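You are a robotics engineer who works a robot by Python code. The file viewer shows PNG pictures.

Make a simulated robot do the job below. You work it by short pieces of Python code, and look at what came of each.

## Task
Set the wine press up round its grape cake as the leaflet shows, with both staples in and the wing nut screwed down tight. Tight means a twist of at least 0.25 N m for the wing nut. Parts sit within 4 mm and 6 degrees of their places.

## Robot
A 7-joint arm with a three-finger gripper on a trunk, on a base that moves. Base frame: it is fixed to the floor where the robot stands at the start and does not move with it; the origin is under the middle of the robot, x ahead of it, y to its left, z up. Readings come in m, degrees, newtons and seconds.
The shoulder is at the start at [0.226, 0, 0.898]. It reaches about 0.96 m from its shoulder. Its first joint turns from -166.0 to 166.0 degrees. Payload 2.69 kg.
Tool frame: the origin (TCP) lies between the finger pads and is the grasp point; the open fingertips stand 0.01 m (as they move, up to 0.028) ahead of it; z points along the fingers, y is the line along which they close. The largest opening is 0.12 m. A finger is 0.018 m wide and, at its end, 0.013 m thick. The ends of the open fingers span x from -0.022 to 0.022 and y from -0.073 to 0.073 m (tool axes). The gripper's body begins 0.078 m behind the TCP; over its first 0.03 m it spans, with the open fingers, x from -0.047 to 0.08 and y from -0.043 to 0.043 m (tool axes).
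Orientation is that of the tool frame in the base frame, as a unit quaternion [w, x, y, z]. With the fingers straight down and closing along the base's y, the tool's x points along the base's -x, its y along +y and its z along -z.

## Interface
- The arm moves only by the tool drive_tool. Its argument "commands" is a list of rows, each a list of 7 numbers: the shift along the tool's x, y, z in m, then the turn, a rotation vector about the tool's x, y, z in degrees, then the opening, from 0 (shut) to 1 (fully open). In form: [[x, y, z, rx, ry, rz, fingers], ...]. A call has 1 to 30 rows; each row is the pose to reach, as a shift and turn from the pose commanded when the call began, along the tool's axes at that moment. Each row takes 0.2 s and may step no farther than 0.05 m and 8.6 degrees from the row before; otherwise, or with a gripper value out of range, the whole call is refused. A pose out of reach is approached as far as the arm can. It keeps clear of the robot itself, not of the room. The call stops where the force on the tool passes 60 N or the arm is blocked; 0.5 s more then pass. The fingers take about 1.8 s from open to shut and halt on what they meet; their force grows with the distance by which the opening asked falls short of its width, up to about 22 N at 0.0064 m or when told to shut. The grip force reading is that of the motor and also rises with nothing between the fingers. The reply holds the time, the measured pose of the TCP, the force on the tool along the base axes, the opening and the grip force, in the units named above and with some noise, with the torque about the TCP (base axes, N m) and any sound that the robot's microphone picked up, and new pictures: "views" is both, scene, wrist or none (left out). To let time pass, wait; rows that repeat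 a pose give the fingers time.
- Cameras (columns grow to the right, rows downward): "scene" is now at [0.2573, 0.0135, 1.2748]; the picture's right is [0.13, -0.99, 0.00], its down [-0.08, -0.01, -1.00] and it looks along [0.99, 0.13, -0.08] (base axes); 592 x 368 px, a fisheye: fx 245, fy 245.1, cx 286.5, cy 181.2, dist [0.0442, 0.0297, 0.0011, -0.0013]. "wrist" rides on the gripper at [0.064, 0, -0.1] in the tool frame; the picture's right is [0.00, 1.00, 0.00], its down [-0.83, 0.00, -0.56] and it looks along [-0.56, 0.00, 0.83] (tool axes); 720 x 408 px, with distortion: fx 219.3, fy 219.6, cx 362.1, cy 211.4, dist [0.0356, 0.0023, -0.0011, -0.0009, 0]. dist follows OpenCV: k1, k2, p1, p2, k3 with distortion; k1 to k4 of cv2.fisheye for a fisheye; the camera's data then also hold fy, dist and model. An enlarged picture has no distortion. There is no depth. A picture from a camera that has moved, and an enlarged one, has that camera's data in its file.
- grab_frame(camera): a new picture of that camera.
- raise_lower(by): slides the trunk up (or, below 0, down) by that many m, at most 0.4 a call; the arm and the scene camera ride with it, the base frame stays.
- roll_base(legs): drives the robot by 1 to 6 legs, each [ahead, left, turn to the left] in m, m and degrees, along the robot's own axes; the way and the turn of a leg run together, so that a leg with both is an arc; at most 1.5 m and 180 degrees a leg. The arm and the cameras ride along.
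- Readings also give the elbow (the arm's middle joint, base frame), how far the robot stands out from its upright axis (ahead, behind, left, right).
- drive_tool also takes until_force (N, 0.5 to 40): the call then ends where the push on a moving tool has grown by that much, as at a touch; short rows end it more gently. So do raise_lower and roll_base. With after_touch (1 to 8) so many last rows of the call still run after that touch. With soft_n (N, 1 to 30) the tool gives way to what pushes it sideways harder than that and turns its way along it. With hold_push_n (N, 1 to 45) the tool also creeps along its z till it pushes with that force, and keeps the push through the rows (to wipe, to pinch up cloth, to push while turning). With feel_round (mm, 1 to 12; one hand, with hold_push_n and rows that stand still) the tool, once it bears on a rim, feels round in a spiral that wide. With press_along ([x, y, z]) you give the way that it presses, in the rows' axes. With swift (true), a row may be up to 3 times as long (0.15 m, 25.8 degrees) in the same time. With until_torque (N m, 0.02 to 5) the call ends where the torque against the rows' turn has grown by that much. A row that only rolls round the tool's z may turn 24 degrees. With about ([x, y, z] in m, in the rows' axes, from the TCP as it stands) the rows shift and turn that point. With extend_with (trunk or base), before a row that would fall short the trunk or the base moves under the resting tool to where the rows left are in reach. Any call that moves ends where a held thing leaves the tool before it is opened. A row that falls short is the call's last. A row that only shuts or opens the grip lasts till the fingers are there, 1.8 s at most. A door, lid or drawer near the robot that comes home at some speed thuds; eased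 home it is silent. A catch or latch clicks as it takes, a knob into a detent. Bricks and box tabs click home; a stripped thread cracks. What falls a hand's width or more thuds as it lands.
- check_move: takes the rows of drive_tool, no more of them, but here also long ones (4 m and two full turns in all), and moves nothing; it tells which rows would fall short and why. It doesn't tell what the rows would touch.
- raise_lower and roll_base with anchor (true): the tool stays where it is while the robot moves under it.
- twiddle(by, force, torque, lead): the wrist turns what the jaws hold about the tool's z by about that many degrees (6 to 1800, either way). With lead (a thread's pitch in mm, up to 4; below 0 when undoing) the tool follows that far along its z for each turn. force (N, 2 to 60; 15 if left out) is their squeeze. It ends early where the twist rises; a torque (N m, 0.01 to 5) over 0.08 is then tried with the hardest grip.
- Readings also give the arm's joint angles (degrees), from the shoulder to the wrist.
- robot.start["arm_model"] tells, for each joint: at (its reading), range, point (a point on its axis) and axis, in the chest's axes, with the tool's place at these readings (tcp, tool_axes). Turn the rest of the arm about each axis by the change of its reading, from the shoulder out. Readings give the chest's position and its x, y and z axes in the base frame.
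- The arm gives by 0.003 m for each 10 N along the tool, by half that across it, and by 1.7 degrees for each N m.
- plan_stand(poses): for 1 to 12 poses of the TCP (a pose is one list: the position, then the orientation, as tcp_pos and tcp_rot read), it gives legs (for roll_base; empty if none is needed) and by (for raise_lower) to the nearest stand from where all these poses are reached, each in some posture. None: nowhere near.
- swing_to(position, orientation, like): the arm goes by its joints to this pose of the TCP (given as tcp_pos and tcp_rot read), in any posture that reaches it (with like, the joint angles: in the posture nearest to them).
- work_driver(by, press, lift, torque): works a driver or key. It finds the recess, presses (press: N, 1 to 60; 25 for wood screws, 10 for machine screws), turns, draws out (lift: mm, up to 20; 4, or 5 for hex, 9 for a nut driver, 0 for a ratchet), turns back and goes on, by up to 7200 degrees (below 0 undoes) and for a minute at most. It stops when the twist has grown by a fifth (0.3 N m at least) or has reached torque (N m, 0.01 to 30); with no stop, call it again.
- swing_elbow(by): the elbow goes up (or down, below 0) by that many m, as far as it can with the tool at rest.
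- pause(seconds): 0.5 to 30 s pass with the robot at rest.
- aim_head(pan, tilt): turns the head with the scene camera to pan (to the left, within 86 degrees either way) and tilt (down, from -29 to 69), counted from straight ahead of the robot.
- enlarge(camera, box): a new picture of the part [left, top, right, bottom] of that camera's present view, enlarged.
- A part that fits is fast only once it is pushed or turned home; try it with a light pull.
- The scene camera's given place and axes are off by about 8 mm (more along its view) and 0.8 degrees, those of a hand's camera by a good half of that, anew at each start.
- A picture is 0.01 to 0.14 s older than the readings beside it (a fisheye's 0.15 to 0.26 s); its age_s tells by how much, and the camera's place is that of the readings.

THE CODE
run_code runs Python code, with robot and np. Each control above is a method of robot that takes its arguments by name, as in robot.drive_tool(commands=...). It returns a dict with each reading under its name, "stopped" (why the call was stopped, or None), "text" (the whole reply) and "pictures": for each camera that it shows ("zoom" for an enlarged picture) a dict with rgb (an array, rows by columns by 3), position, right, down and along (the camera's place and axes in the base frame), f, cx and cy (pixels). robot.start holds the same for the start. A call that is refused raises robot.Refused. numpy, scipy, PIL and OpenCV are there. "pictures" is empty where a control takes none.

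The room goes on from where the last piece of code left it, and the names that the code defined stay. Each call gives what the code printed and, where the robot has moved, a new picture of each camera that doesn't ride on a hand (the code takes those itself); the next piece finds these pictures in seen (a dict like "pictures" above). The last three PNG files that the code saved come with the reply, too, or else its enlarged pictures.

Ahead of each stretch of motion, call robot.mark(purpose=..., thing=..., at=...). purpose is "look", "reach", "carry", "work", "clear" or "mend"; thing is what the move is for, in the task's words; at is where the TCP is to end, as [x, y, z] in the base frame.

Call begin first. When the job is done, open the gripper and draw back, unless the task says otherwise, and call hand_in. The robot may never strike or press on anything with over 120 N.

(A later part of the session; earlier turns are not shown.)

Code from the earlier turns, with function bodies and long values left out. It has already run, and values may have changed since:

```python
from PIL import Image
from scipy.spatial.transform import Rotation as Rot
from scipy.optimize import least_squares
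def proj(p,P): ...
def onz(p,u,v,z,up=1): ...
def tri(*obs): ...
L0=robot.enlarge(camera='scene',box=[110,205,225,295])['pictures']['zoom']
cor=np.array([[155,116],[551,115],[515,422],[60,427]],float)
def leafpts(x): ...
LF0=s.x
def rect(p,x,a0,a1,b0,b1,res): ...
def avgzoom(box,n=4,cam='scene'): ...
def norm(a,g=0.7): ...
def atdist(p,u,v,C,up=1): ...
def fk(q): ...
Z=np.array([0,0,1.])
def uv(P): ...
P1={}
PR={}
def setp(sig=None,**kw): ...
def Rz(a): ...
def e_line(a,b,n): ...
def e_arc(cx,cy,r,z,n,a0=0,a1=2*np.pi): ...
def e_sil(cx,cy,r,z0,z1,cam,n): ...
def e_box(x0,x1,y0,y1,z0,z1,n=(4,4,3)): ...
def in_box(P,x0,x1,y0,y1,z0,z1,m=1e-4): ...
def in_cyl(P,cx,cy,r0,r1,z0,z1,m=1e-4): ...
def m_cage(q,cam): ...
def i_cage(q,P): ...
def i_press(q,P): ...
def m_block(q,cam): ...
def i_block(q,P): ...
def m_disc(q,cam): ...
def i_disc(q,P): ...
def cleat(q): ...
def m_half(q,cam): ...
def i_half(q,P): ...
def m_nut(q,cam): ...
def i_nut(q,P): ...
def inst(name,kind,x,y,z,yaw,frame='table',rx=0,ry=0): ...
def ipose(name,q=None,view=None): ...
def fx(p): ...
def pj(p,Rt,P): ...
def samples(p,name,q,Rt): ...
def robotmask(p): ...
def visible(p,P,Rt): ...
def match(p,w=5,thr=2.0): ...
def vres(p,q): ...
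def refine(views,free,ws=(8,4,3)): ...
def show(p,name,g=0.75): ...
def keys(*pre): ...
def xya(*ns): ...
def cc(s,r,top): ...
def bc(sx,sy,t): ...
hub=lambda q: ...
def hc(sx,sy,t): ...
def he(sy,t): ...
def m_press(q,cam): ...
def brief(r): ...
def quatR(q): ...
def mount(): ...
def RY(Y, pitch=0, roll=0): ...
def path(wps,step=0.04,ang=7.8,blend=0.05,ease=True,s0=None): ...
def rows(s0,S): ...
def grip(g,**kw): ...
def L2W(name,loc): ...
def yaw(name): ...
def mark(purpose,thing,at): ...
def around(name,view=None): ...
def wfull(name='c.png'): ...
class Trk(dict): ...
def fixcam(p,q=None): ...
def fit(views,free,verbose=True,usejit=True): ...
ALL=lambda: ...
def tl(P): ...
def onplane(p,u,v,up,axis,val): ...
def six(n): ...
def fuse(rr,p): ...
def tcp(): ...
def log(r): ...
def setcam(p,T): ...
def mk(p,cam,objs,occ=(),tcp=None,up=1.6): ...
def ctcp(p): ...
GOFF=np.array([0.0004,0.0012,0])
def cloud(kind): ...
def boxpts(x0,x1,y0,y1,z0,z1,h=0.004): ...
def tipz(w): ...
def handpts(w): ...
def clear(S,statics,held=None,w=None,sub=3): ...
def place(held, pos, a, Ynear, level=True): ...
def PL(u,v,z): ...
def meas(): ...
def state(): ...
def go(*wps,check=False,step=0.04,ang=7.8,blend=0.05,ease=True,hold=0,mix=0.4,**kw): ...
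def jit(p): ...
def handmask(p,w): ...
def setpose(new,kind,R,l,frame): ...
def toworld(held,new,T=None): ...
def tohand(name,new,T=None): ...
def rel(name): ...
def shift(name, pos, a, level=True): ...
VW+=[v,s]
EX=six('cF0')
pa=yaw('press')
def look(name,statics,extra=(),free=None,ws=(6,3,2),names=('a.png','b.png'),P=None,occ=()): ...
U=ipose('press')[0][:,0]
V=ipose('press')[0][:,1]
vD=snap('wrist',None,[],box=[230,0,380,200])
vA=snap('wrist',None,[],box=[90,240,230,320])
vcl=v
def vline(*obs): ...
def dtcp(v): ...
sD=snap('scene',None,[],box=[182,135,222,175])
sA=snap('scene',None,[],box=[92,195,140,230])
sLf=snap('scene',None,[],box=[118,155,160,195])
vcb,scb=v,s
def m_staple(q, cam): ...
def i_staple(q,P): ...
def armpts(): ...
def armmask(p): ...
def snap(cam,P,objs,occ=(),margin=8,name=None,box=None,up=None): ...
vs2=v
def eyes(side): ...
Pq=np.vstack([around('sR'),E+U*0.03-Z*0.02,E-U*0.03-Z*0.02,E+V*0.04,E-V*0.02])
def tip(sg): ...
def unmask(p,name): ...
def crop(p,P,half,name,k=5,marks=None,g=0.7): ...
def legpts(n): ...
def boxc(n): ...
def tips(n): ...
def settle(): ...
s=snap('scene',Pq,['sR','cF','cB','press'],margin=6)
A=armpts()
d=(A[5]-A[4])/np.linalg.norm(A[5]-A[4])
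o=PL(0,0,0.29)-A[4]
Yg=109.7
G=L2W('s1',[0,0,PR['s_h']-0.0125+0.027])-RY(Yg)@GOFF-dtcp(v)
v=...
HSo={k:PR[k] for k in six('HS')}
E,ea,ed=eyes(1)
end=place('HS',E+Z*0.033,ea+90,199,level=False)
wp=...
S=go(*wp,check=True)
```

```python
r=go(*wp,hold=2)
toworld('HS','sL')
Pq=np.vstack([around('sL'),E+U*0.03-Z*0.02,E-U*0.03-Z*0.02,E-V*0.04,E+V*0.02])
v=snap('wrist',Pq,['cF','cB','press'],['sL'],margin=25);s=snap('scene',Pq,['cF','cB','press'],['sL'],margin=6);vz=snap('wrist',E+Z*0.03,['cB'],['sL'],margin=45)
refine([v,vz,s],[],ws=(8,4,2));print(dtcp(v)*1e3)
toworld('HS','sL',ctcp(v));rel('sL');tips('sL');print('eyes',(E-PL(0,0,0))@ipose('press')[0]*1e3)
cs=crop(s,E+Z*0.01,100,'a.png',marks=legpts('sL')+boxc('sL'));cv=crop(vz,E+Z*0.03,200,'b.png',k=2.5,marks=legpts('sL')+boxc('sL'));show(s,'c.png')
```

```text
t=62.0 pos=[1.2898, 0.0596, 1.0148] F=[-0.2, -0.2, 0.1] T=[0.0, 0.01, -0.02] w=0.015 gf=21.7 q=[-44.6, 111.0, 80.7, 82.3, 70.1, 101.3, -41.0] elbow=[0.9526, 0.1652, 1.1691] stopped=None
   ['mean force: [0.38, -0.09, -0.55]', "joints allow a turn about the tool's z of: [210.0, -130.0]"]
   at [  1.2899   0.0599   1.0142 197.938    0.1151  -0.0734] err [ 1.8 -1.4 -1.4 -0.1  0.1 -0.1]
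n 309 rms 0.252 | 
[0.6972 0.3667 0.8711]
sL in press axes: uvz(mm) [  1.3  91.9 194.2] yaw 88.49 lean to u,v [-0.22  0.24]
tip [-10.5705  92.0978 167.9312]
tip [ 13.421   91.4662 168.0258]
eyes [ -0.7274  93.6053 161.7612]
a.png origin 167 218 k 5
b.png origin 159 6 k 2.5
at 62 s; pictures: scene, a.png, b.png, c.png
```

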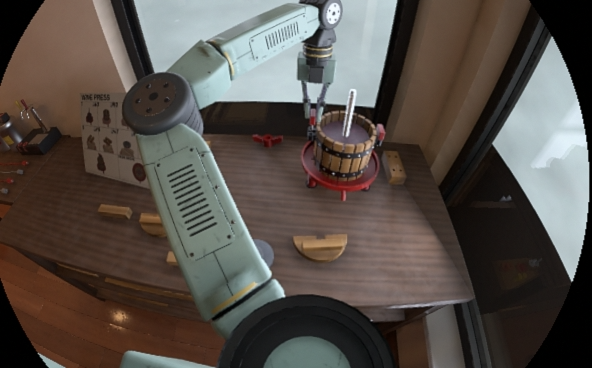

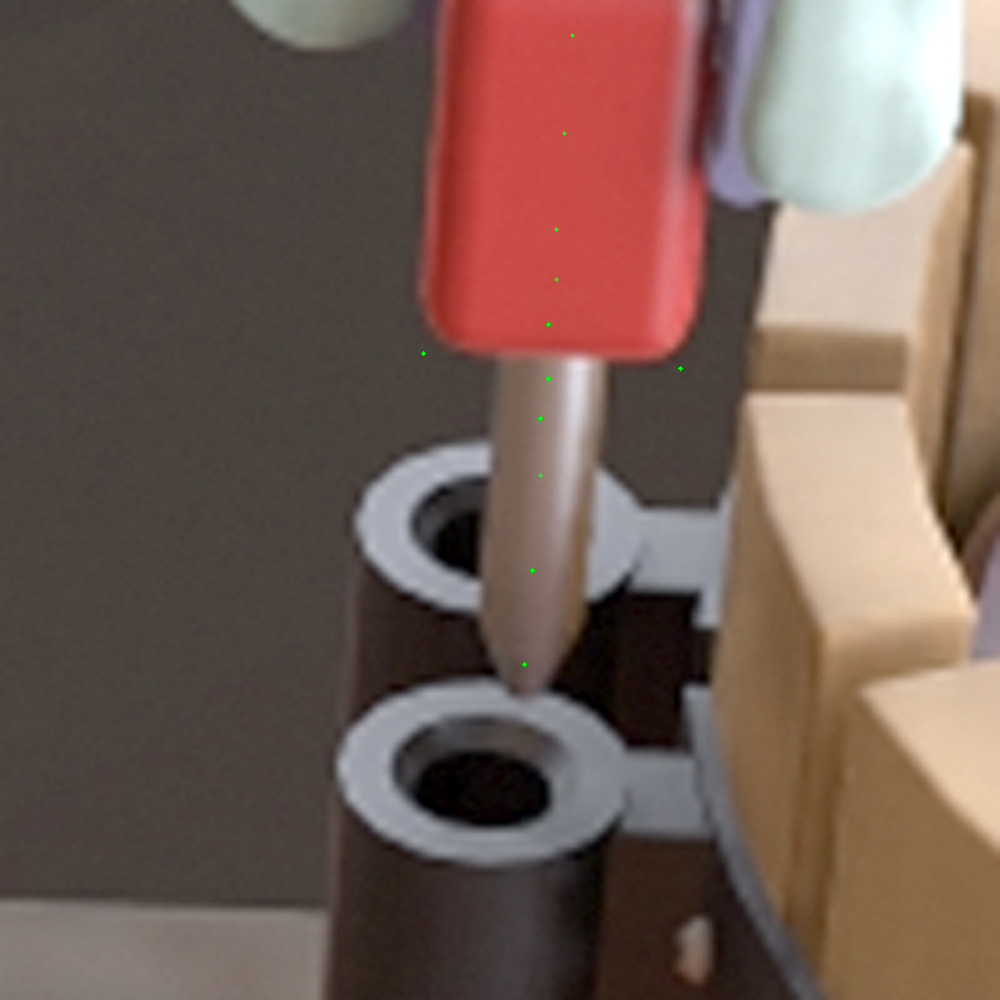

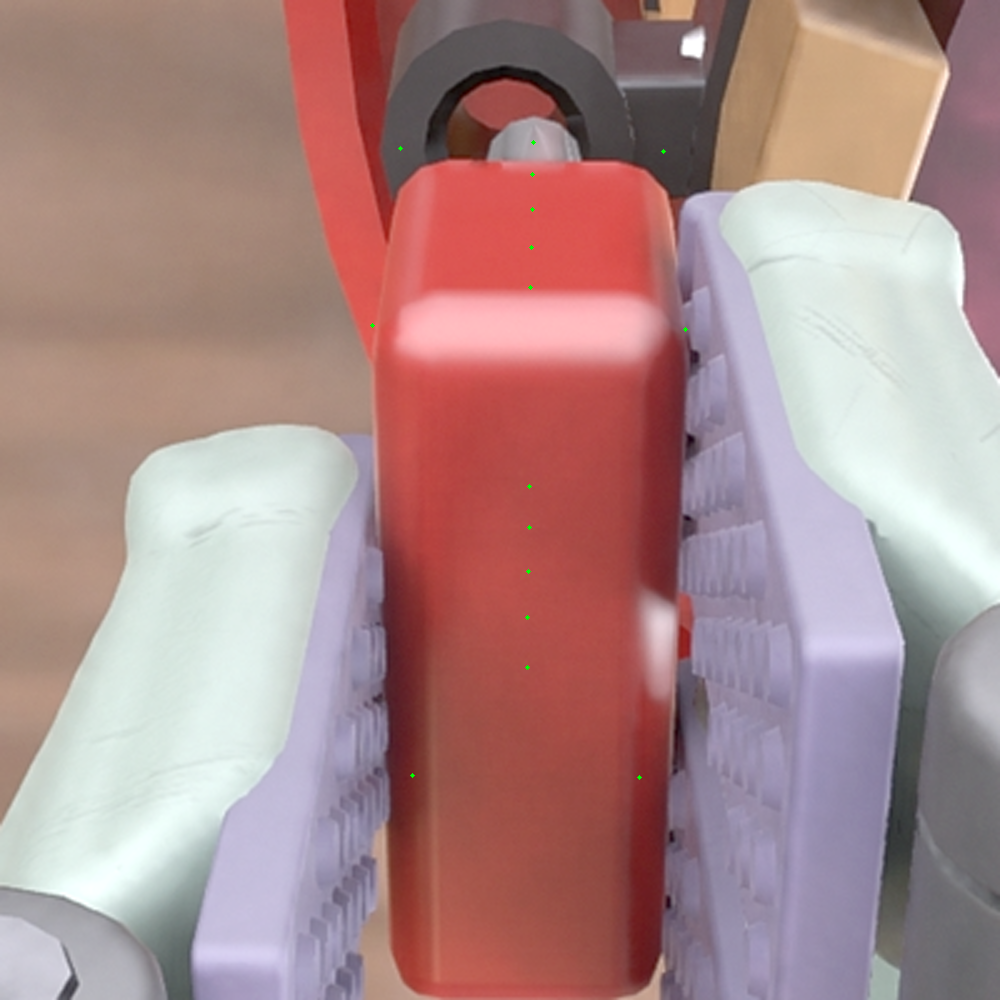

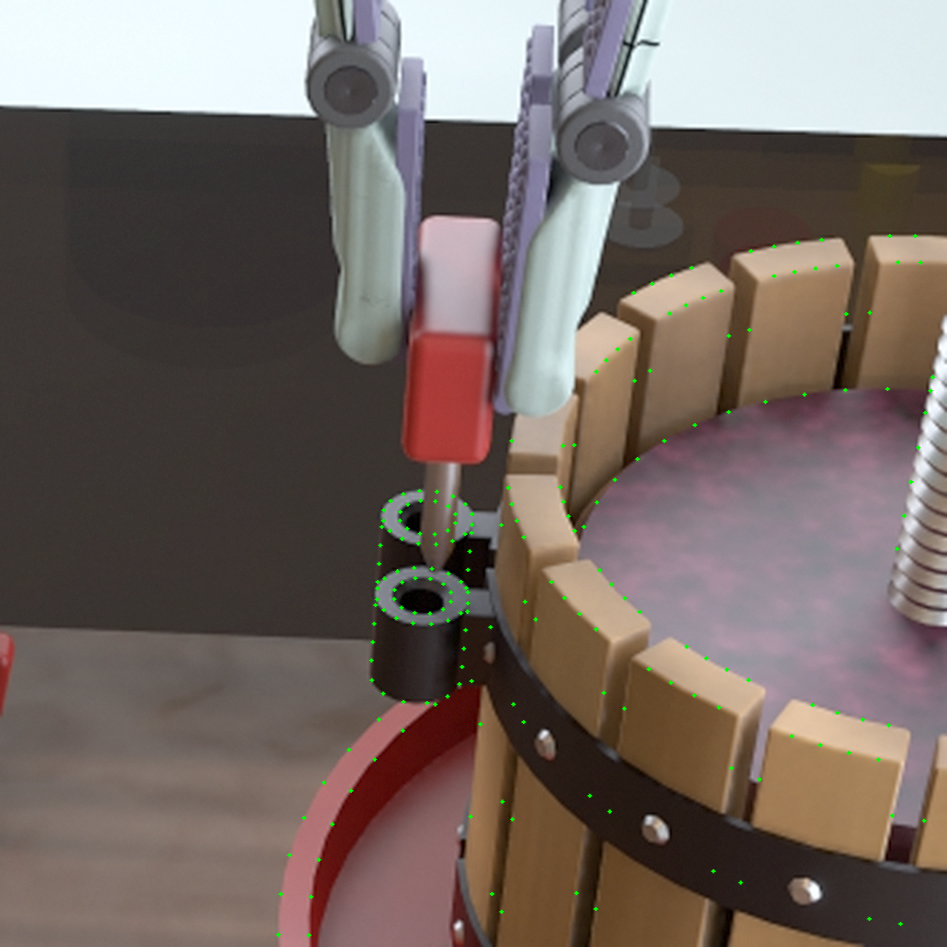

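```python
r=go(dict(d=V*0.0015-U*0.0016-Z*0.003,b=0.001),dict(d=-Z*0.0178),step=0.004,ease=False,hold=2,until_force=6)
v=snap('wrist',Pq,['cF','cB','press'],['sL'],margin=25);s=snap('scene',Pq,['cF','cB','press'],['sL'],margin=6)
toworld('HS','sL');refine([v,s],[],ws=(6,3,2));print(dtcp(v)*1e3)
toworld('HS','sL',ctcp(v));rel('sL');tips('sL')
show(v,'a.png');show(s,'b.png')
```

```text
t=63.7 pos=[1.2887, 0.0611, 0.9953] F=[-0.4, -0.3, 0.0] T=[-0.01, -0.01, 0.04] w=0.015 gf=22.3 q=[-45.5, 109.6, 81.7, 84.3, 71.1, 99.7, -41.5] elbow=[0.9528, 0.1733, 1.1609] stopped=None
   ['mean force: [0.37, -0.05, -0.54]', "joints allow a turn about the tool's z of: [210.0, -130.0]"]
   at [  1.2882   0.062    0.9946 197.9875   0.0689  -0.105 ] err [ 1.4  0.4  0.3 -0.   0.  -0.1]
n 235 rms 0.277 | 
[0.656  0.3101 1.0896]
sL in press axes: uvz(mm) [  0.4  94.4 174.8] yaw 88.5 lean to u,v [-0.18  0.21]
tip [-11.565   94.6239 148.5363]
tip [ 12.4267  93.9973 148.6124]
at 64 s; pictures: scene, a.png, b.png
```

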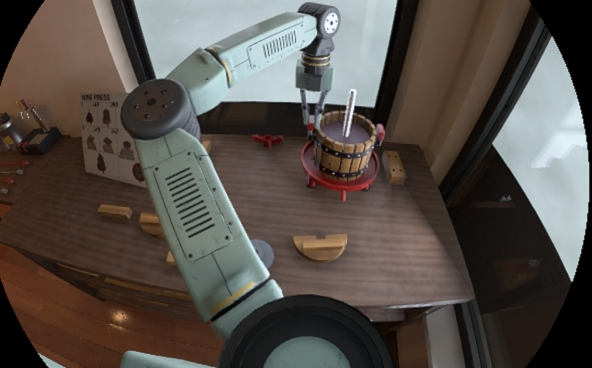

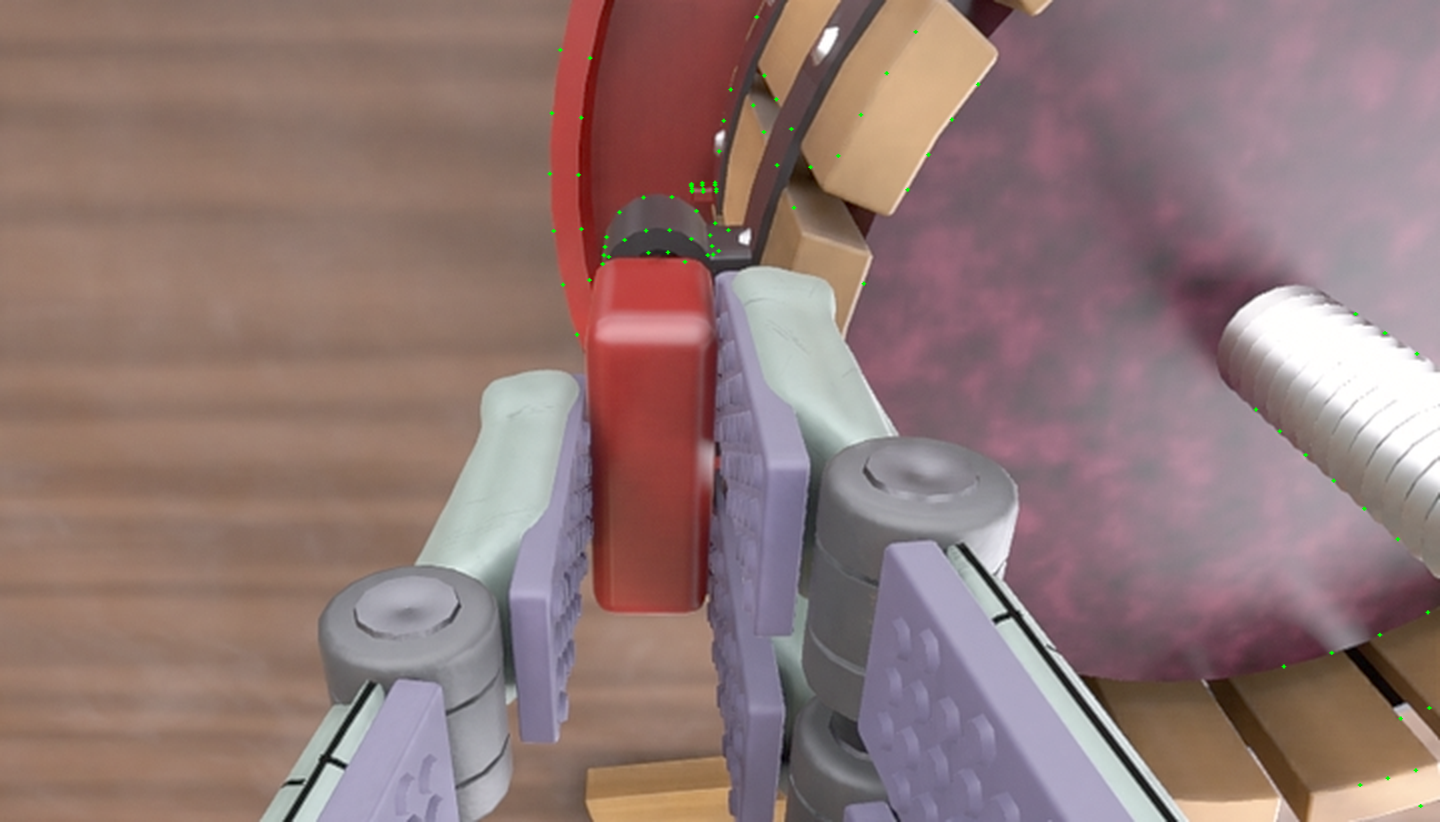

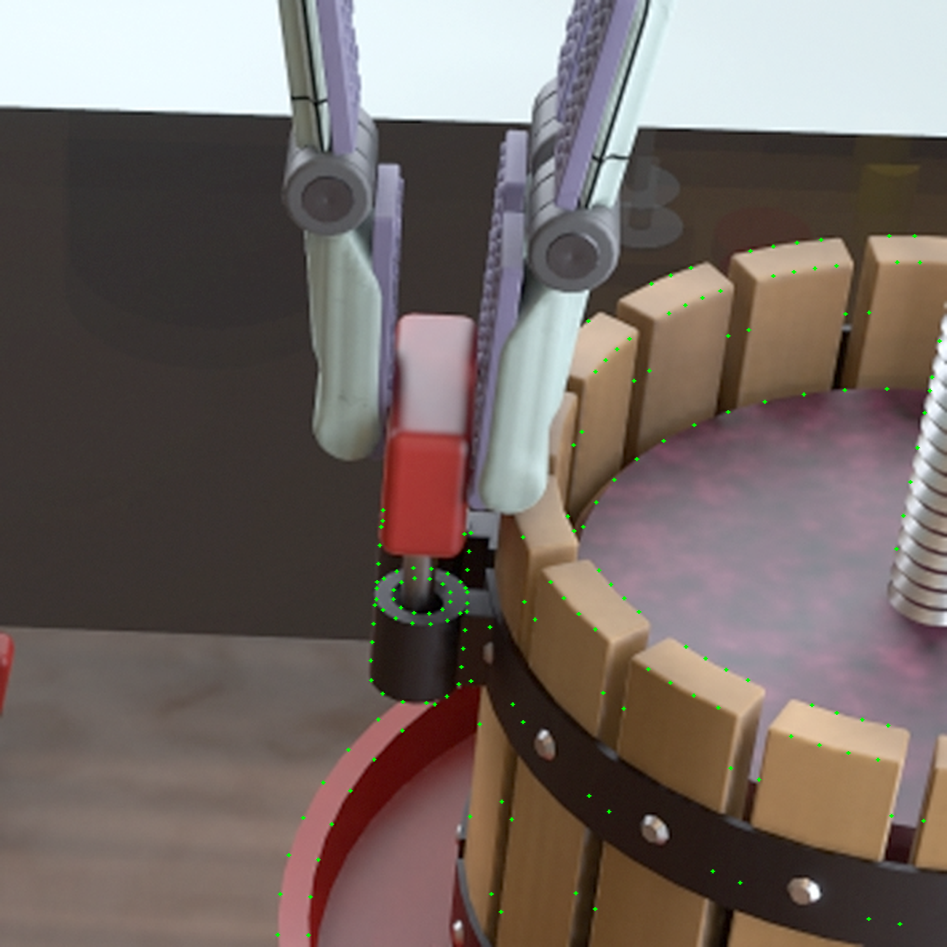

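```python
mark('clear','second staple',state()[:3])
r=grip(0.24)
inst('sL','staple',E[0],E[1],E[2]-PR['zt'],ea+90)
v=snap('wrist',Pq,['sL','cF','cB','press'],margin=25);s=snap('scene',np.vstack([around('cF'),around('press')]),['sL','sR','cF','cB','press'],margin=6)
refine([v,s],['sL.x','sL.y','sL.z']+xya('cF','cB'),ws=(6,3,2));rel('sL');rel('cF');rel('cB')
show(s,'b.png')
# leaflet pose from two views
L0m=fx(mk(dict(L0),'s',[]));L1m=fx(mk(dict(P1['leaf']),'s',[]));cor1=(np.array([[52,162],[757,244],[782,833],[159,710]])+.5)/1.6-.5
def leafpts(x):
    o=np.array([x[0],x[1],x[6] if len(x)>6 else 0.797]); a=np.array([np.sin(x[2]),-np.cos(x[2]),0]); n=np.array([np.cos(x[2]),np.sin(x[2]),0])
    b=n*np.sin(x[3])+np.array([0,0,1])*np.cos(x[3])
    return o,a,b,np.array([o+b*x[5],o+a*x[4]+b*x[5],o+a*x[4],o])
ss=least_squares(lambda x:np.r_[(proj(L0m,leafpts(x)[3])-cor).ravel(),(proj(L1m,leafpts(x)[3])-cor1).ravel()],np.r_[LF0,0.785]);LF=ss.x;print(LF,abs(ss.fun).max(),leafpts(LF)[3])
Image.fromarray(norm(rect(fx(sLf),LF,LF[4]*0.74-0.04,LF[4]*0.74+0.04,0.008,0.088,0.00008))).save('a.png')
def hgrasp(name,off=0.015,pitch=-14,Ynear=110):
    Y=yaw(name)-90;Y+=360*np.round((Ynear-Y)/360);R=RY(Y,pitch);tipc=L2W(name,[PR['h_cx'],off,PR['h_t']+0.008])
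    return dict(p=tipc-R@(GOFF+[0,0,0.0272]),Y=Y,pitch=pitch,roll=0)
C0=PL(0,0,0);ZC=0.158
inst('hF','half',C0[0],C0[1],ZC,pa+180);inst('hK','half',C0[0],C0[1],ZC,pa)
def S1(w,g): return np.r_[w['p'],w['Y'],w['pitch'],w['roll'],g]
for n,Yn in (('hF',110),('hK',290)):
    w_=hgrasp(n,Ynear=Yn);up=dict(w_);up['p']=w_['p']+Z*0.04
    clear(np.array([S1(w_,0.0194/.12),S1(w_,0.0194/.12),S1(w_,0.026/.12),S1(up,0.026/.12)]),['press','cF','cB','sL','sR'])
    for x in (w_,up): print(robot.check_move(commands=rows(state(),[S1(x,0.2)]))['text'])
```

```text
t=64.7 pos=[1.2887, 0.0611, 0.9954] F=[0.0, 0.1, -0.1] T=[0.01, 0.0, -0.03] w=0.0291 gf=0.0 q=[-45.5, 109.6, 81.7, 84.3, 71.1, 99.7, -41.5] elbow=[0.9528, 0.1733, 1.1609] stopped=None
   ['mean force: [-0.3, -0.09, -0.15]', "joints allow a turn about the tool's z of: [210.0, -130.0]"]
n 607 rms 0.283 | sL.x=1289.5±0.3, sL.y=61.7±0.2, sL.z=161.3±0.4, cF.x=1320.0±0.2, cF.y=-27.3±0.1, cF.a=-160.34°±0.13, cB.x=1319.9±0.3, cB.y=-27.6±0.2, cB.a=19.10°±0.21
sL in press axes: uvz(mm) [  0.3  94.3 161.3] yaw 88.53 lean to u,v [0. 0.]
cF in press axes: uvz(mm) [-0.4  0.1 58.3] yaw -179.68 lean to u,v [0. 0.]
cB in press axes: uvz(mm) [-0.7 -0.1 58.3] yaw -0.24 lean to u,v [0. 0.]
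[0.9564 0.8438 0.1768 0.5228 0.4197 0.2998 0.7863] 0.9446341359611665 [[1.1038 0.8701 1.0461]
 [1.1776 0.457  1.0461]
 [1.0302 0.4306 0.7863]
 [0.9564 0.8438 0.7863]]
press hand [3, 3, 2, 2]
cF hand [3, 1, 1, 35]
cB hand [48, 47, 47, 50]
every row is in reach
every row is in reach
press hand [3, 3, 2, 2]
cF hand [48, 48, 48, 50]
cB hand [2, 1, 0, 35]
every row is in reach
every row is in reach
at 65 s; pictures: scene, b.png, a.png
```

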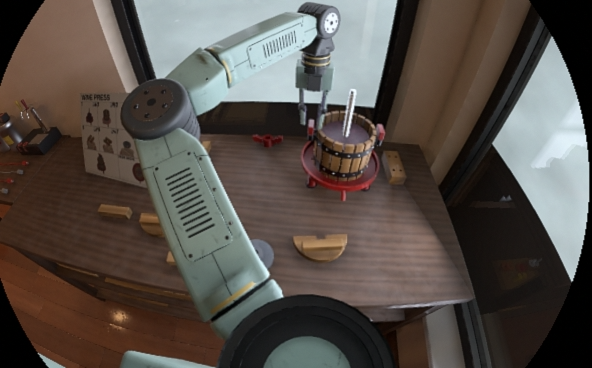

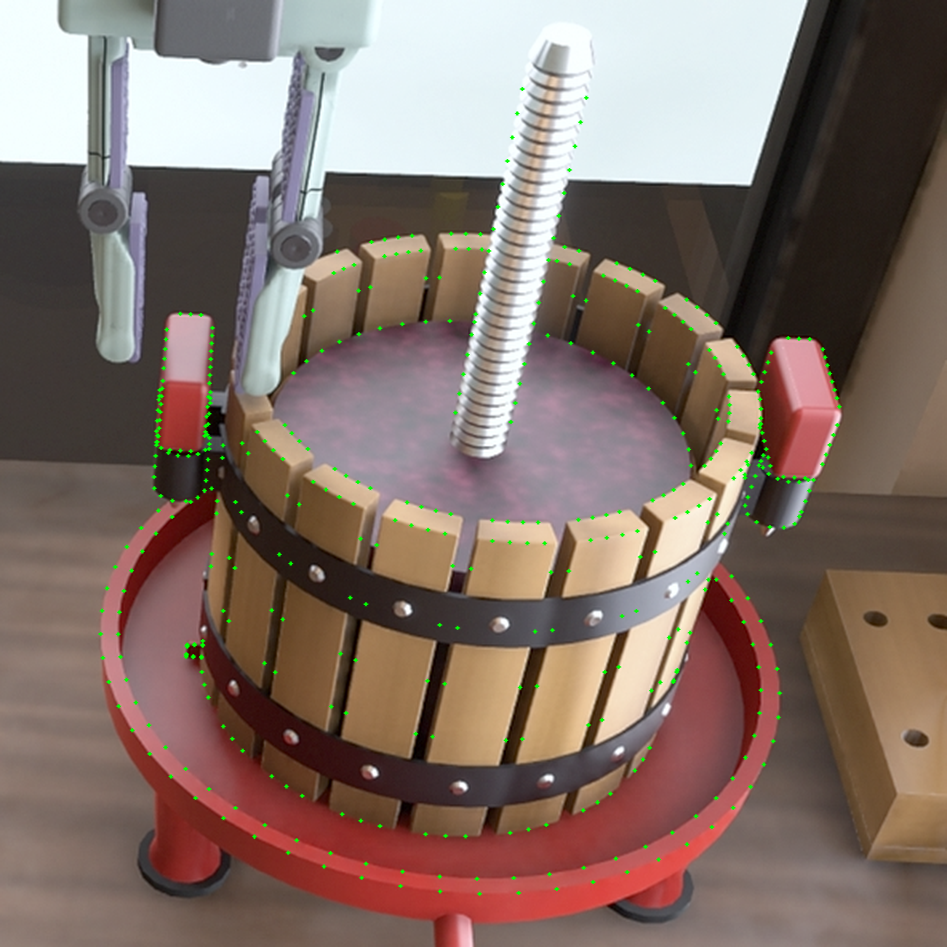

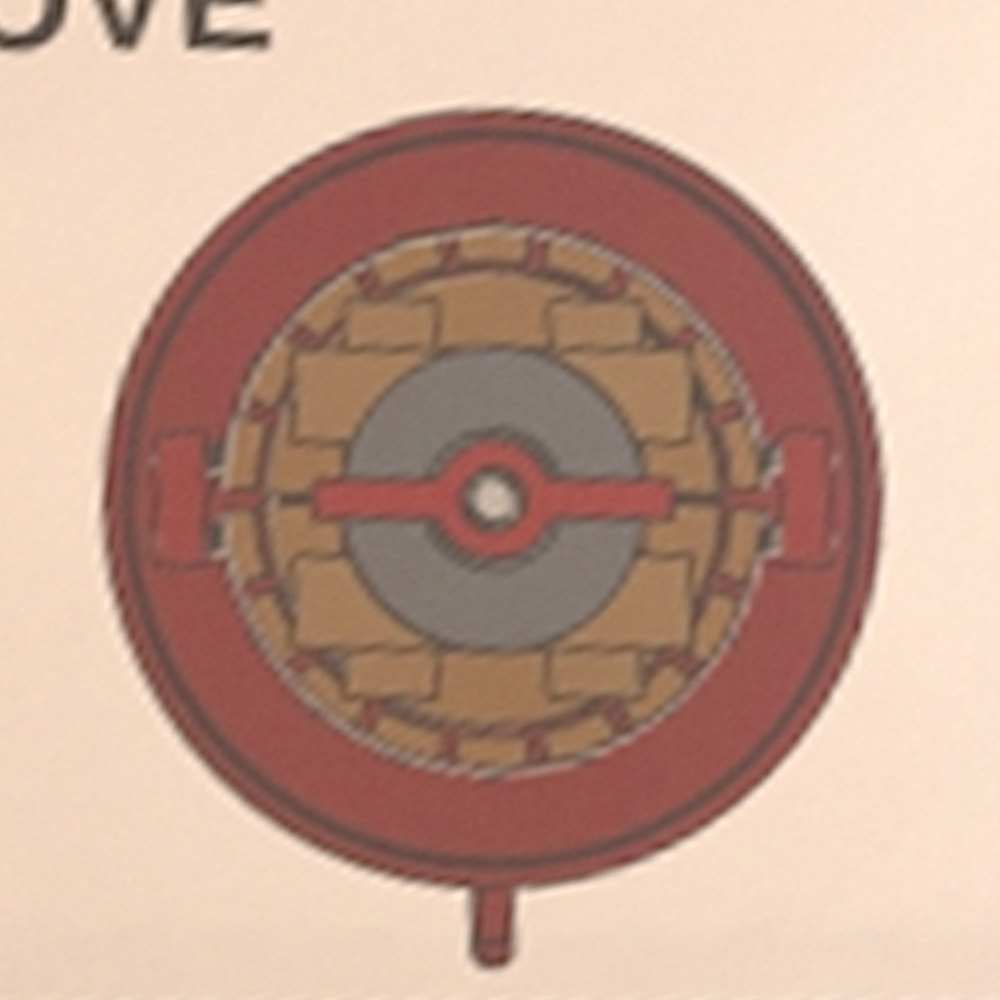

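```python
def handpts(w):
    o=[boxpts(-0.03,0.03,-0.043,0.043,-0.15,-0.078),boxpts(-0.047,-0.03,-0.018,0.018,-0.15,-0.086),boxpts(0.03,0.082,-0.03,0.03,-0.15,-0.08)];tz=tipz(w)
    for s,x0,x1 in ((-1,-0.009,0.009),(1,-0.022,-0.004),(1,0.004,0.022)):
        o.append(boxpts(x0,x1,s*w/2,s*(w/2+0.013),tz-0.028,tz,0.002));o.append(boxpts(x0,x1,s*w/2,s*(w/2+0.016),tz-0.045,tz-0.028,0.003))
        o.append(boxpts(x0-0.002,x1+0.002,s*(w/2+0.005),s*(w/2+0.021),tz-0.06,tz-0.045,0.003))
        for a in np.linspace(0,1,14):
            y=(w/2+0.013)*(1-a)+0.03*a;z=(tz-0.0525)*(1-a)-0.0827*a;o.append(boxpts(x0,x1,s*(y-0.008),s*(y+0.006),z-0.002,z+0.002))
    return np.vstack(o)+GOFF
def hgrasp(name,off=0.015,pitch=-14,Ynear=110,h=0.008):
    Y=yaw(name)-90;Y+=360*np.round((Ynear-Y)/360);R=RY(Y,pitch);tipc=L2W(name,[PR['h_cx'],off,PR['h_t']+h])
    return dict(p=tipc-R@(GOFF+[0,0,0.0272]),Y=Y,pitch=pitch,roll=0)
for off,pt,h in ((0.015,-14,0.008),(0.013,-16,0.009),(0.016,-16,0.009),(0.012,-20,0.010),(0.018,-10,0.007),(0.025,-4,0.011),(0.026,0,0.0095)):
    w_=hgrasp('hF',off,pt,h=h);o=[]
    for wd in (0.0194,0.025):
        P=handpts(wd)@RY(w_['Y'],pt).T+w_['p']-C0;rr=np.hypot(P[:,0],P[:,1])
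        rs=0.0087-np.clip(P[:,2]-0.285,0,0.007)*0.35
        o+=[np.hypot(np.maximum(rr-rs,0),np.maximum(P[:,2]-0.292,0)).min(),np.hypot(np.maximum(0.0712-rr,0),np.maximum(P[:,2]-0.1825,0)).min()]
    print(off,pt,h,'spindle,cage (shut; open)',np.round(np.array(o)*1e3,1),'lowest',round(P[:,2].min()*1e3,1))
```

```text
0.015 -14 0.008 spindle,cage (shut; open) [5.  2.4 2.5 0.3] lowest 177.4
0.013 -16 0.009 spindle,cage (shut; open) [4.2 3.5 1.6 1.2] lowest 177.6
0.016 -16 0.009 spindle,cage (shut; open) [5.5 2.  3.2 0. ] lowest 177.6
0.012 -20 0.01 spindle,cage (shut; open) [4.  4.  1.3 1.7] lowest 177.2
0.018 -10 0.007 spindle,cage (shut; open) [0.1 0.9 0.1 0. ] lowest 177.9
0.025 -4 0.011 spindle,cage (shut; open) [0.9 1.9 0.9 1.6] lowest 184.1
0.026 0 0.0095 spindle,cage (shut; open) [0.  1.9 0.  1.7] lowest 184.2
at 65 s; pictures: none, as the robot has not moved
```

```python
HG=dict(off=0.014,pitch=-16,h=0.0095)
gw=hgrasp('hA',**HG);hv=dict(gw);hv['p']=gw['p']+Z*0.03;hv['g']=0.33
wp=[dict(d=[0,0,0.03],b=0.015),dict(p=gw['p']+[0.04,-0.03,0.13],Y=gw['Y']+12,pitch=-14,roll=0,g=0.33,b=0.07),hv]
S=go(*wp,check=True);clear(S,['press','cF','cB','sL','bC','bB','hA'])
mark('reach','half board',gw['p'])
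r=go(*wp,hold=1)
def pre(name,others,fitit=True):
    v=snap('wrist',np.vstack([around(name)]),[name]+list(others),margin=50)
    refine([v],[],ws=(8,4,2));print('true-fused tcp',dtcp(v)*1e3,np.degrees(Rot.from_matrix(ctcp(v)[0]@tcp()[0].T).as_rotvec()));show(v,'a.png');return v
v=pre('hA',['bA','bB','bC'])
```

```text
15 every row is in reach
press hand [28, 47, 50, 50, 50, 50, 50, 50, 50, 50, 50, 50, 50, 50, 50, 50]
cF hand [3, 23, 30, 49, 50, 50, 50, 50, 50, 50, 50, 50, 50, 50, 50, 50]
cB hand [3, 23, 31, 50, 50, 50, 50, 50, 50, 50, 50, 50, 50, 50, 50, 50]
sL hand [7, 20, 21, 31, 50, 50, 50, 50, 50, 50, 50, 50, 50, 50, 50, 50]
bC hand [50, 50, 50, 50, 50, 50, 50, 50, 50, 50, 50, 50, 50, 50, 46, 44]
hA hand [50, 50, 50, 50, 50, 50, 50, 50, 50, 50, 50, 50, 50, 30, 18, 16]
t=68.5 pos=[0.9372, 0.3428, 0.8636] F=[0.7, -0.1, -0.3] T=[0.0, 0.0, 0.0] w=0.0391 gf=0.0 q=[-104.3, 100.1, 87.7, 115.1, 95.4, 92.0, 74.3] elbow=[0.6096, 0.2006, 1.096] stopped=None
   ["joints allow a turn about the tool's z of: [90.0, -250.0]"]
   at [  0.937    0.3435   0.8626 113.2353 -16.0758  -0.165 ] err [ 0.4 -0.8 -1.8 -0.1 -0.1 -0.2]
n 175 rms 0.38 | 
true-fused tcp [2.3199 0.9953 0.5811] [-0.0186 -0.065   0.0772]
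at 69 s; pictures: scene, a.png
```

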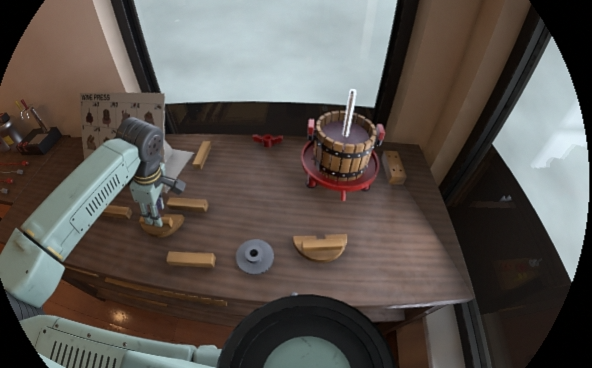

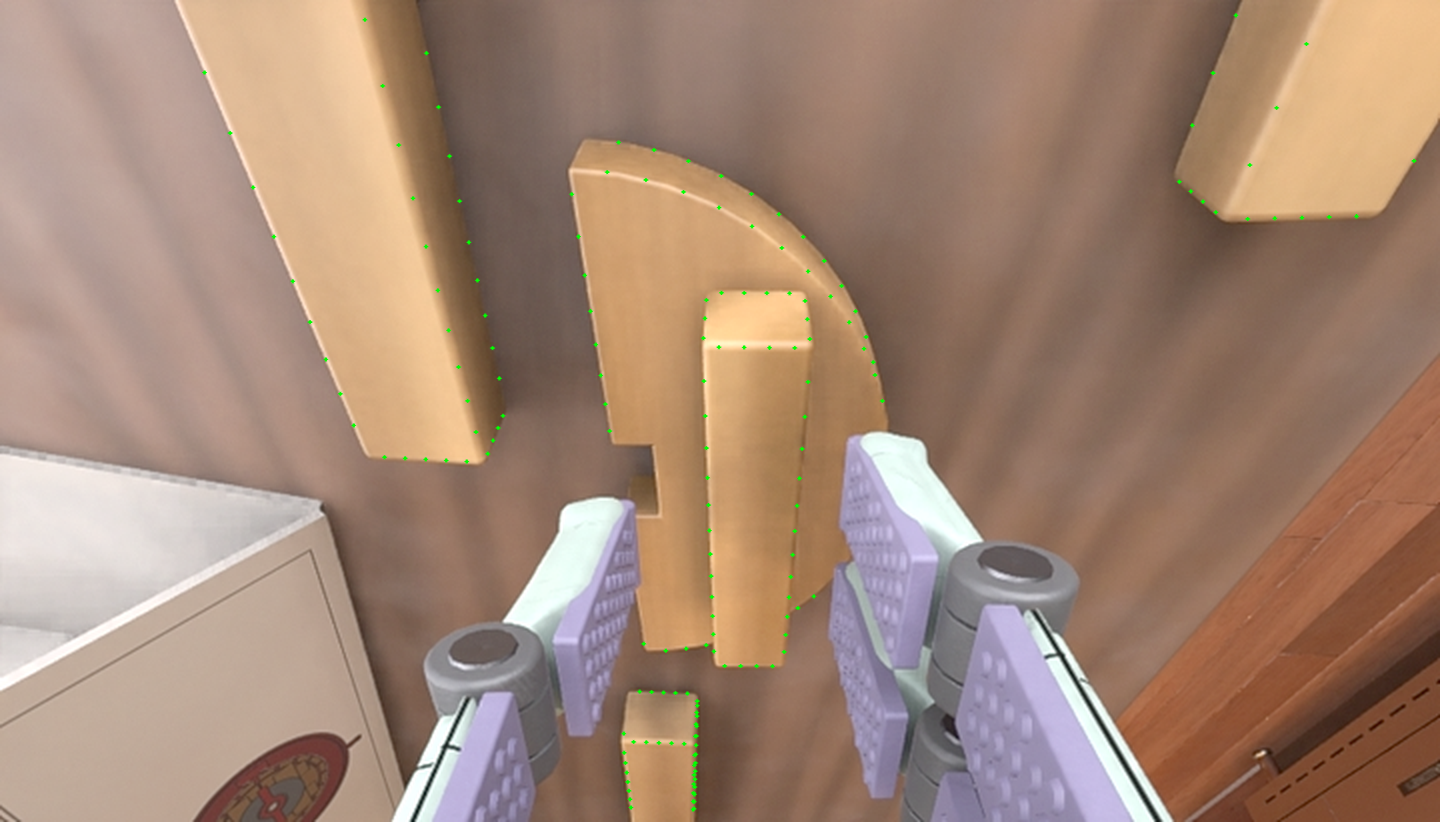

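```python
vha=v;VW+=[vha,vcl,vD,vA,sD,sA,vs2]
refine(VW,ALL()+EX+xya('bA','bD'),ws=(3,2));print([np.round((ctcp(p)[1]-p['tcp'][1])*1e3,1).tolist() for p in VW if p['cam']=='w'])
refine([vcb,scb,s],xya('cF','cB')+['sL.x','sL.y','sR.x','sR.y'],ws=(4,2));rel('cF');rel('cB')
pa=yaw('press');U=ipose('press')[0][:,0];V=ipose('press')[0][:,1];C0=PL(0,0,0)
gw=hgrasp('hA',**HG);gw['p']=gw['p']-dtcp(vha);gw['g']=0.28
r=go(gw,step=0.013)
r=grip(0)
v=snap('wrist',around('hA'),['hA','bA','bB','bC'],margin=50);setpose('tmp','half',*ipose('hA'),'table');v['objs'][0]='tmp'
refine([v],xya('tmp'),ws=(10,5,2));print(dtcp(v)*1e3);tohand('tmp','HH',ctcp(v));show(v,'a.png')
R_,t_=ipose('tmp');Rc,tc=ctcp(v);print('tip centre in board axes',(tc+Rc@(GOFF+[0,0,0.0272])-t_)@R_*1e3)
```

```text
n 5696 rms 0.304 | wt0=0.2±0.5, wt1=0.5±0.7, wt2=3.1±0.8, wr0=-0.03°±0.05, wr1=0.24°±0.06, wr2=-0.13°±0.06, st0=-8.4±0.7, st1=2.6±0.8, st2=-5.1±0.9, sr0=-0.18°±0.04, sr1=-0.67°±0.05, sr2=-0.31°±0.04, zt=781.8±0.9, disc.x=970.1±0.4, disc.y=76.4±0.4, c_ri=71.3±0.1, c_ro=80.5±0.1, c_h=124.2±0.1, c_ex=11.8±0.1, c_ey=93.9±0.1, c_er=8.4±0.1, c_ez=103.4±0.1, c_eh=18.0±0.2, c_hr=5.3±0.1, c_ha=8.10°±0.04, c_pa=19.93°±0.02, p_ro=116.9±0.1, p_ri=110.7±0.1, p_zr=71.5±0.1, p_zf=57.3±0.2, p_zb=51.0±5.0, p_rc=68.8±0.1, p_zc=157.5±0.2, p_rs=8.7±0.1, p_zs=291.9±1.0, p_rib=85.8±0.2, p_ribh=5.9±0.2, p_ribw=0.0±0.1, b_l=118.6±0.2, b_w=27.3±0.1, b_h=22.6±0.1, d_r=46.1±0.1, d_h=7.3±0.2, d_hr=20.9±0.1, d_hh=23.4±0.2, d_ri=10.1±0.1, h_r=68.3±0.2, h_t=16.9±0.2, h_cl=94.2±0.3, h_cw=19.4±0.2, h_ch=21.9±0.2, h_cx=34.9±0.2, h_x0=1.3±0.3, p_rt=66.1±0.1, press.x=1319.9±0.2, press.y=-27.3±0.2, press.a=19.20°±0.10, cL.x=1192.5±0.4, cL.y=263.5±0.4, cL.a=110.01°±0.06, cR.x=1203.2±0.3, cR.y=187.3±0.4, cR.a=-62.08°±0.07, bB.x=888.4±0.5, bB.y=213.5±0.5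, bB.a=115.06°±0.14, bC.x=1021.2±0.5, bC.y=328.3±0.5, bC.a=110.31°±0.23, hA.x=958.2±0.6, hA.y=377.1±0.6, hA.a=-156.64°±0.14, hB.x=1084.2±0.4, hB.y=-49.6±0.3, hB.a=-154.41°±0.15, cF0.x=1290.5±0.4, cF0.y=-38.7±0.3, cF0.z=82.4±0.3, cF0.a=-160.92°±0.15, cF0.rx=-0.45°±0.10, cF0.ry=1.21°±0.14, bA.x=889.9±0.7, bA.y=538.5±0.8, bA.a=110.05°±0.14, bD.x=1214.5±0.6, bD.y=419.3±0.5, bD.a=20.00°±0.18
[[-0.3, 0.6, -0.9], [-0.3, 0.6, -0.9], [0.1, -0.3, -0.0], [-0.1, 0.1, -0.2], [-0.1, 0.1, -0.2], [-0.1, 0.1, -0.2], [-0.8, -0.3, -0.3], [-0.2, -0.8, 0.5], [1.1, 0.9, 0.2], [-0.4, -0.7, -0.3], [-0.4, -0.7, -0.3], [-0.4, -0.7, -0.3], [-0.1, -1.0, 0.8]]
n 1180 rms 0.265 | cF.x=1319.5±0.1, cF.y=-27.3±0.1, cF.a=-160.33°±0.08, cB.x=1319.6±0.2, cB.y=-27.9±0.1, cB.a=19.46°±0.12, sL.x=1288.9±0.5, sL.y=61.8±0.3, sR.x=1351.7±0.5, sR.y=-116.5±0.2
cF in press axes: uvz(mm) [-0.4  0.2 58.3] yaw -179.53 lean to u,v [0. 0.]
cB in press axes: uvz(mm) [-0.6 -0.5 58.3] yaw 0.26 lean to u,v [0. 0.]
t=69.6 pos=[0.9354, 0.3432, 0.834] F=[0.5, -0.3, -0.9] T=[-0.01, 0.02, 0.01] w=0.0345 gf=0.0 q=[-104.4, 98.3, 90.8, 115.9, 98.4, 90.1, 73.4] elbow=[0.608, 0.2027, 1.085] stopped=None
   ["joints allow a turn about the tool's z of: [100.0, -250.0]"]
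   at [  0.9347   0.3433   0.8344 113.1974 -16.093   -0.1831] err [ 0.1 -0.1  0.1 -0.2 -0.1 -0.2]
t=70.8 pos=[0.9352, 0.3432, 0.834] F=[-0.3, 0.0, 0.1] T=[-0.02, 0.01, 0.01] w=0.0199 gf=21.5 q=[-104.4, 98.3, 90.8, 115.9, 98.4, 90.1, 73.4] elbow=[0.608, 0.2027, 1.085] stopped=None
   ['mean force: [-0.19, -0.21, 0.18]', "joints allow a turn about the tool's z of: [100.0, -250.0]"]
n 136 rms 0.341 | tmp.x=959.8±0.3, tmp.y=377.4±0.2, tmp.a=-156.97°±0.26
[1.5109 0.7711 0.7092]
tip centre in board axes [35.9821 14.2418 27.0075]
at 71 s; pictures: scene, a.png
```

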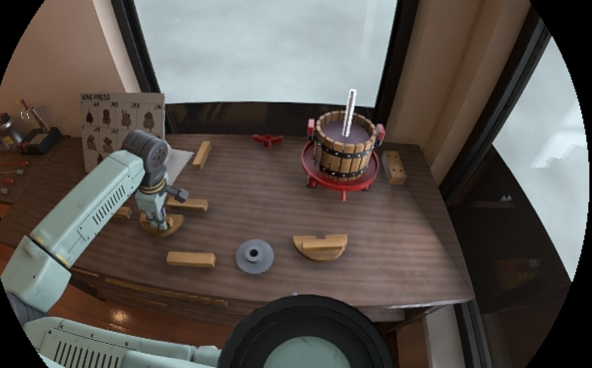

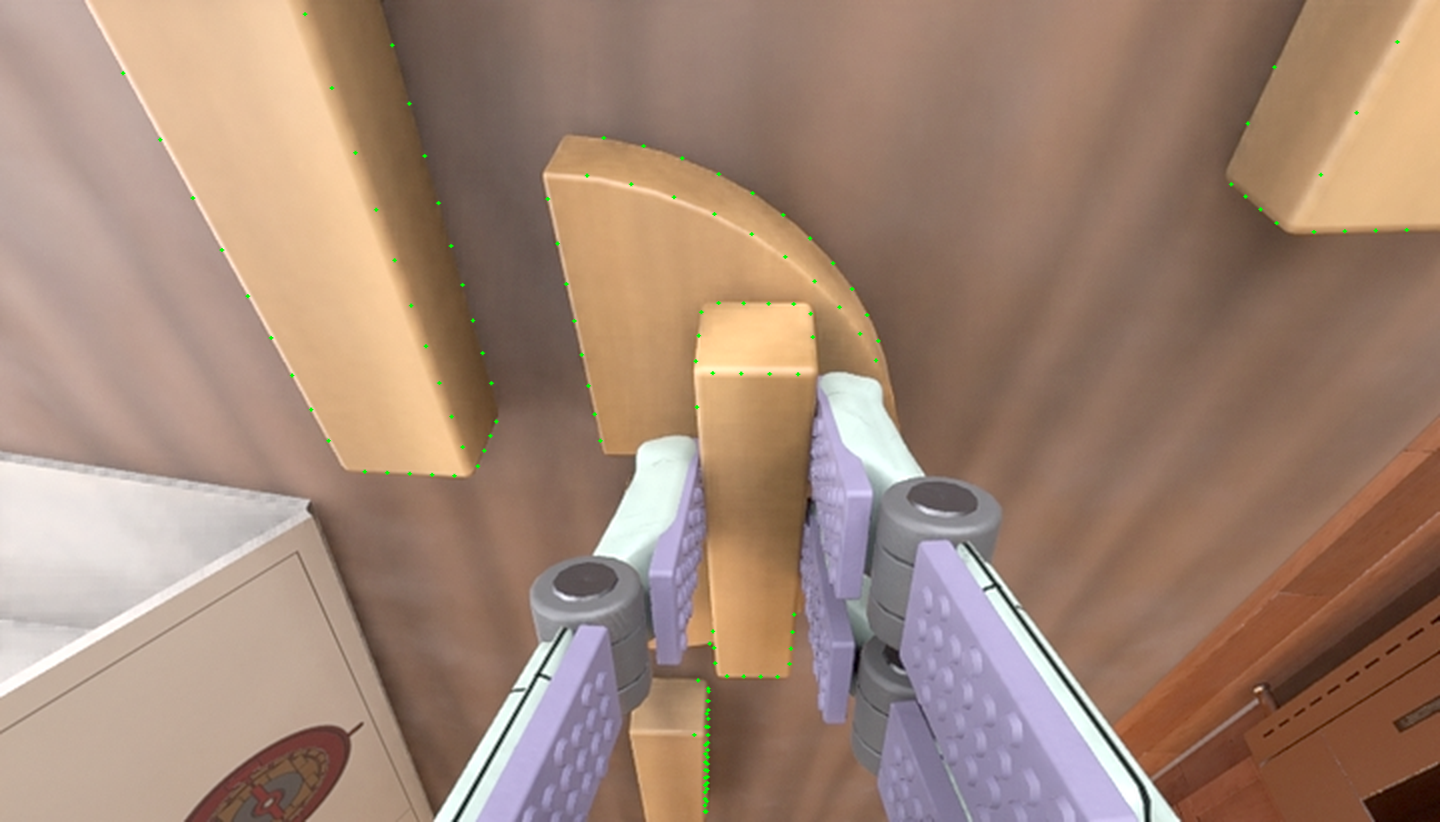

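```python
ZC=0.158
end=place('HH',PL(-0.018,0,0.196),pa+180,110)
mark('carry','half board',place('HH',PL(0,0,ZC),pa+180,110)['p'])
wp=[dict(d=[0,0,0.07],b=0.035),dict(p=end['p']-U*0.075+V*0.05+Z*0.022,Y=end['Y'],b=0.07),end]
S=go(*wp,check=True);clear(S,['press','cF','cB','sL','bC','bB'],'HH',0.02)
r=go(*wp,hold=2)
toworld('HH','hF')
STAT=['press','cF','cB','sL','sR']
v,s=look('hF',STAT,P=np.vstack([around('hF'),around('cB')[::7]]),ws=(8,4,2))
```

```text
18 every row is in reach
press hand [50, 50, 50, 50, 50, 50, 50, 50, 50, 50, 50, 50, 50, 50, 50, 50, 31, 21, 19]
press held [50, 50, 50, 50, 50, 50, 50, 50, 50, 50, 50, 50, 50, 50, 50, 50, 28, 16, 14]
cF hand [50, 50, 50, 50, 50, 50, 50, 50, 50, 50, 50, 50, 50, 50, 50, 49, 39, 35, 34]
cF held [50, 50, 50, 50, 50, 50, 50, 50, 50, 50, 50, 50, 48, 33, 28, 25, 19, 15, 14]
cB held [50, 50, 50, 50, 50, 50, 50, 50, 50, 50, 50, 50, 50, 50, 50, 50, 42, 29, 26]
sL held [50, 50, 50, 50, 50, 50, 50, 50, 50, 50, 50, 50, 50, 50, 50, 45, 25, 23, 24]
bC hand [41, 46, 50, 50, 50, 50, 50, 50, 50, 50, 50, 50, 50, 50, 50, 50, 50, 50, 50]
bC held [28, 28, 44, 50, 50, 50, 50, 50, 50, 50, 50, 50, 50, 50, 50, 50, 50, 50, 50]
t=74.9 pos=[1.2772, -0.0628, 1.03] F=[-0.8, 0.4, -1.7] T=[-0.02, -0.03, 0.01] w=0.0199 gf=22.0 q=[-28.4, 117.0, 84.4, 86.4, 71.1, 110.5, 29.8] elbow=[1.0149, 0.0935, 1.2015] stopped=None
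   ['mean force: [0.59, 0.0, -1.26]', "joints allow a turn about the tool's z of: [140.0, -200.0]"]
   at [  1.2772  -0.0633   1.0296 109.5022 -15.8193  -0.0522] err [ 0.1  1.6 -1.5  0.   0.3  0.2]
n 783 rms 0.294 | hF.x=1303.4±0.3, hF.y=-32.0±0.2, hF.z=195.4±0.3, hF.a=-160.53°±0.24, hF.rx=-0.39°±0.23, hF.ry=0.32°±0.37
hF in press axes: uvz(mm) [-17.1   1.  195.4] yaw -179.73 lean to u,v [0.43 0.26]
true-fused tcp [ 0.7381 -0.13    1.0774]
at 75 s; pictures: scene, a.png, b.png
```

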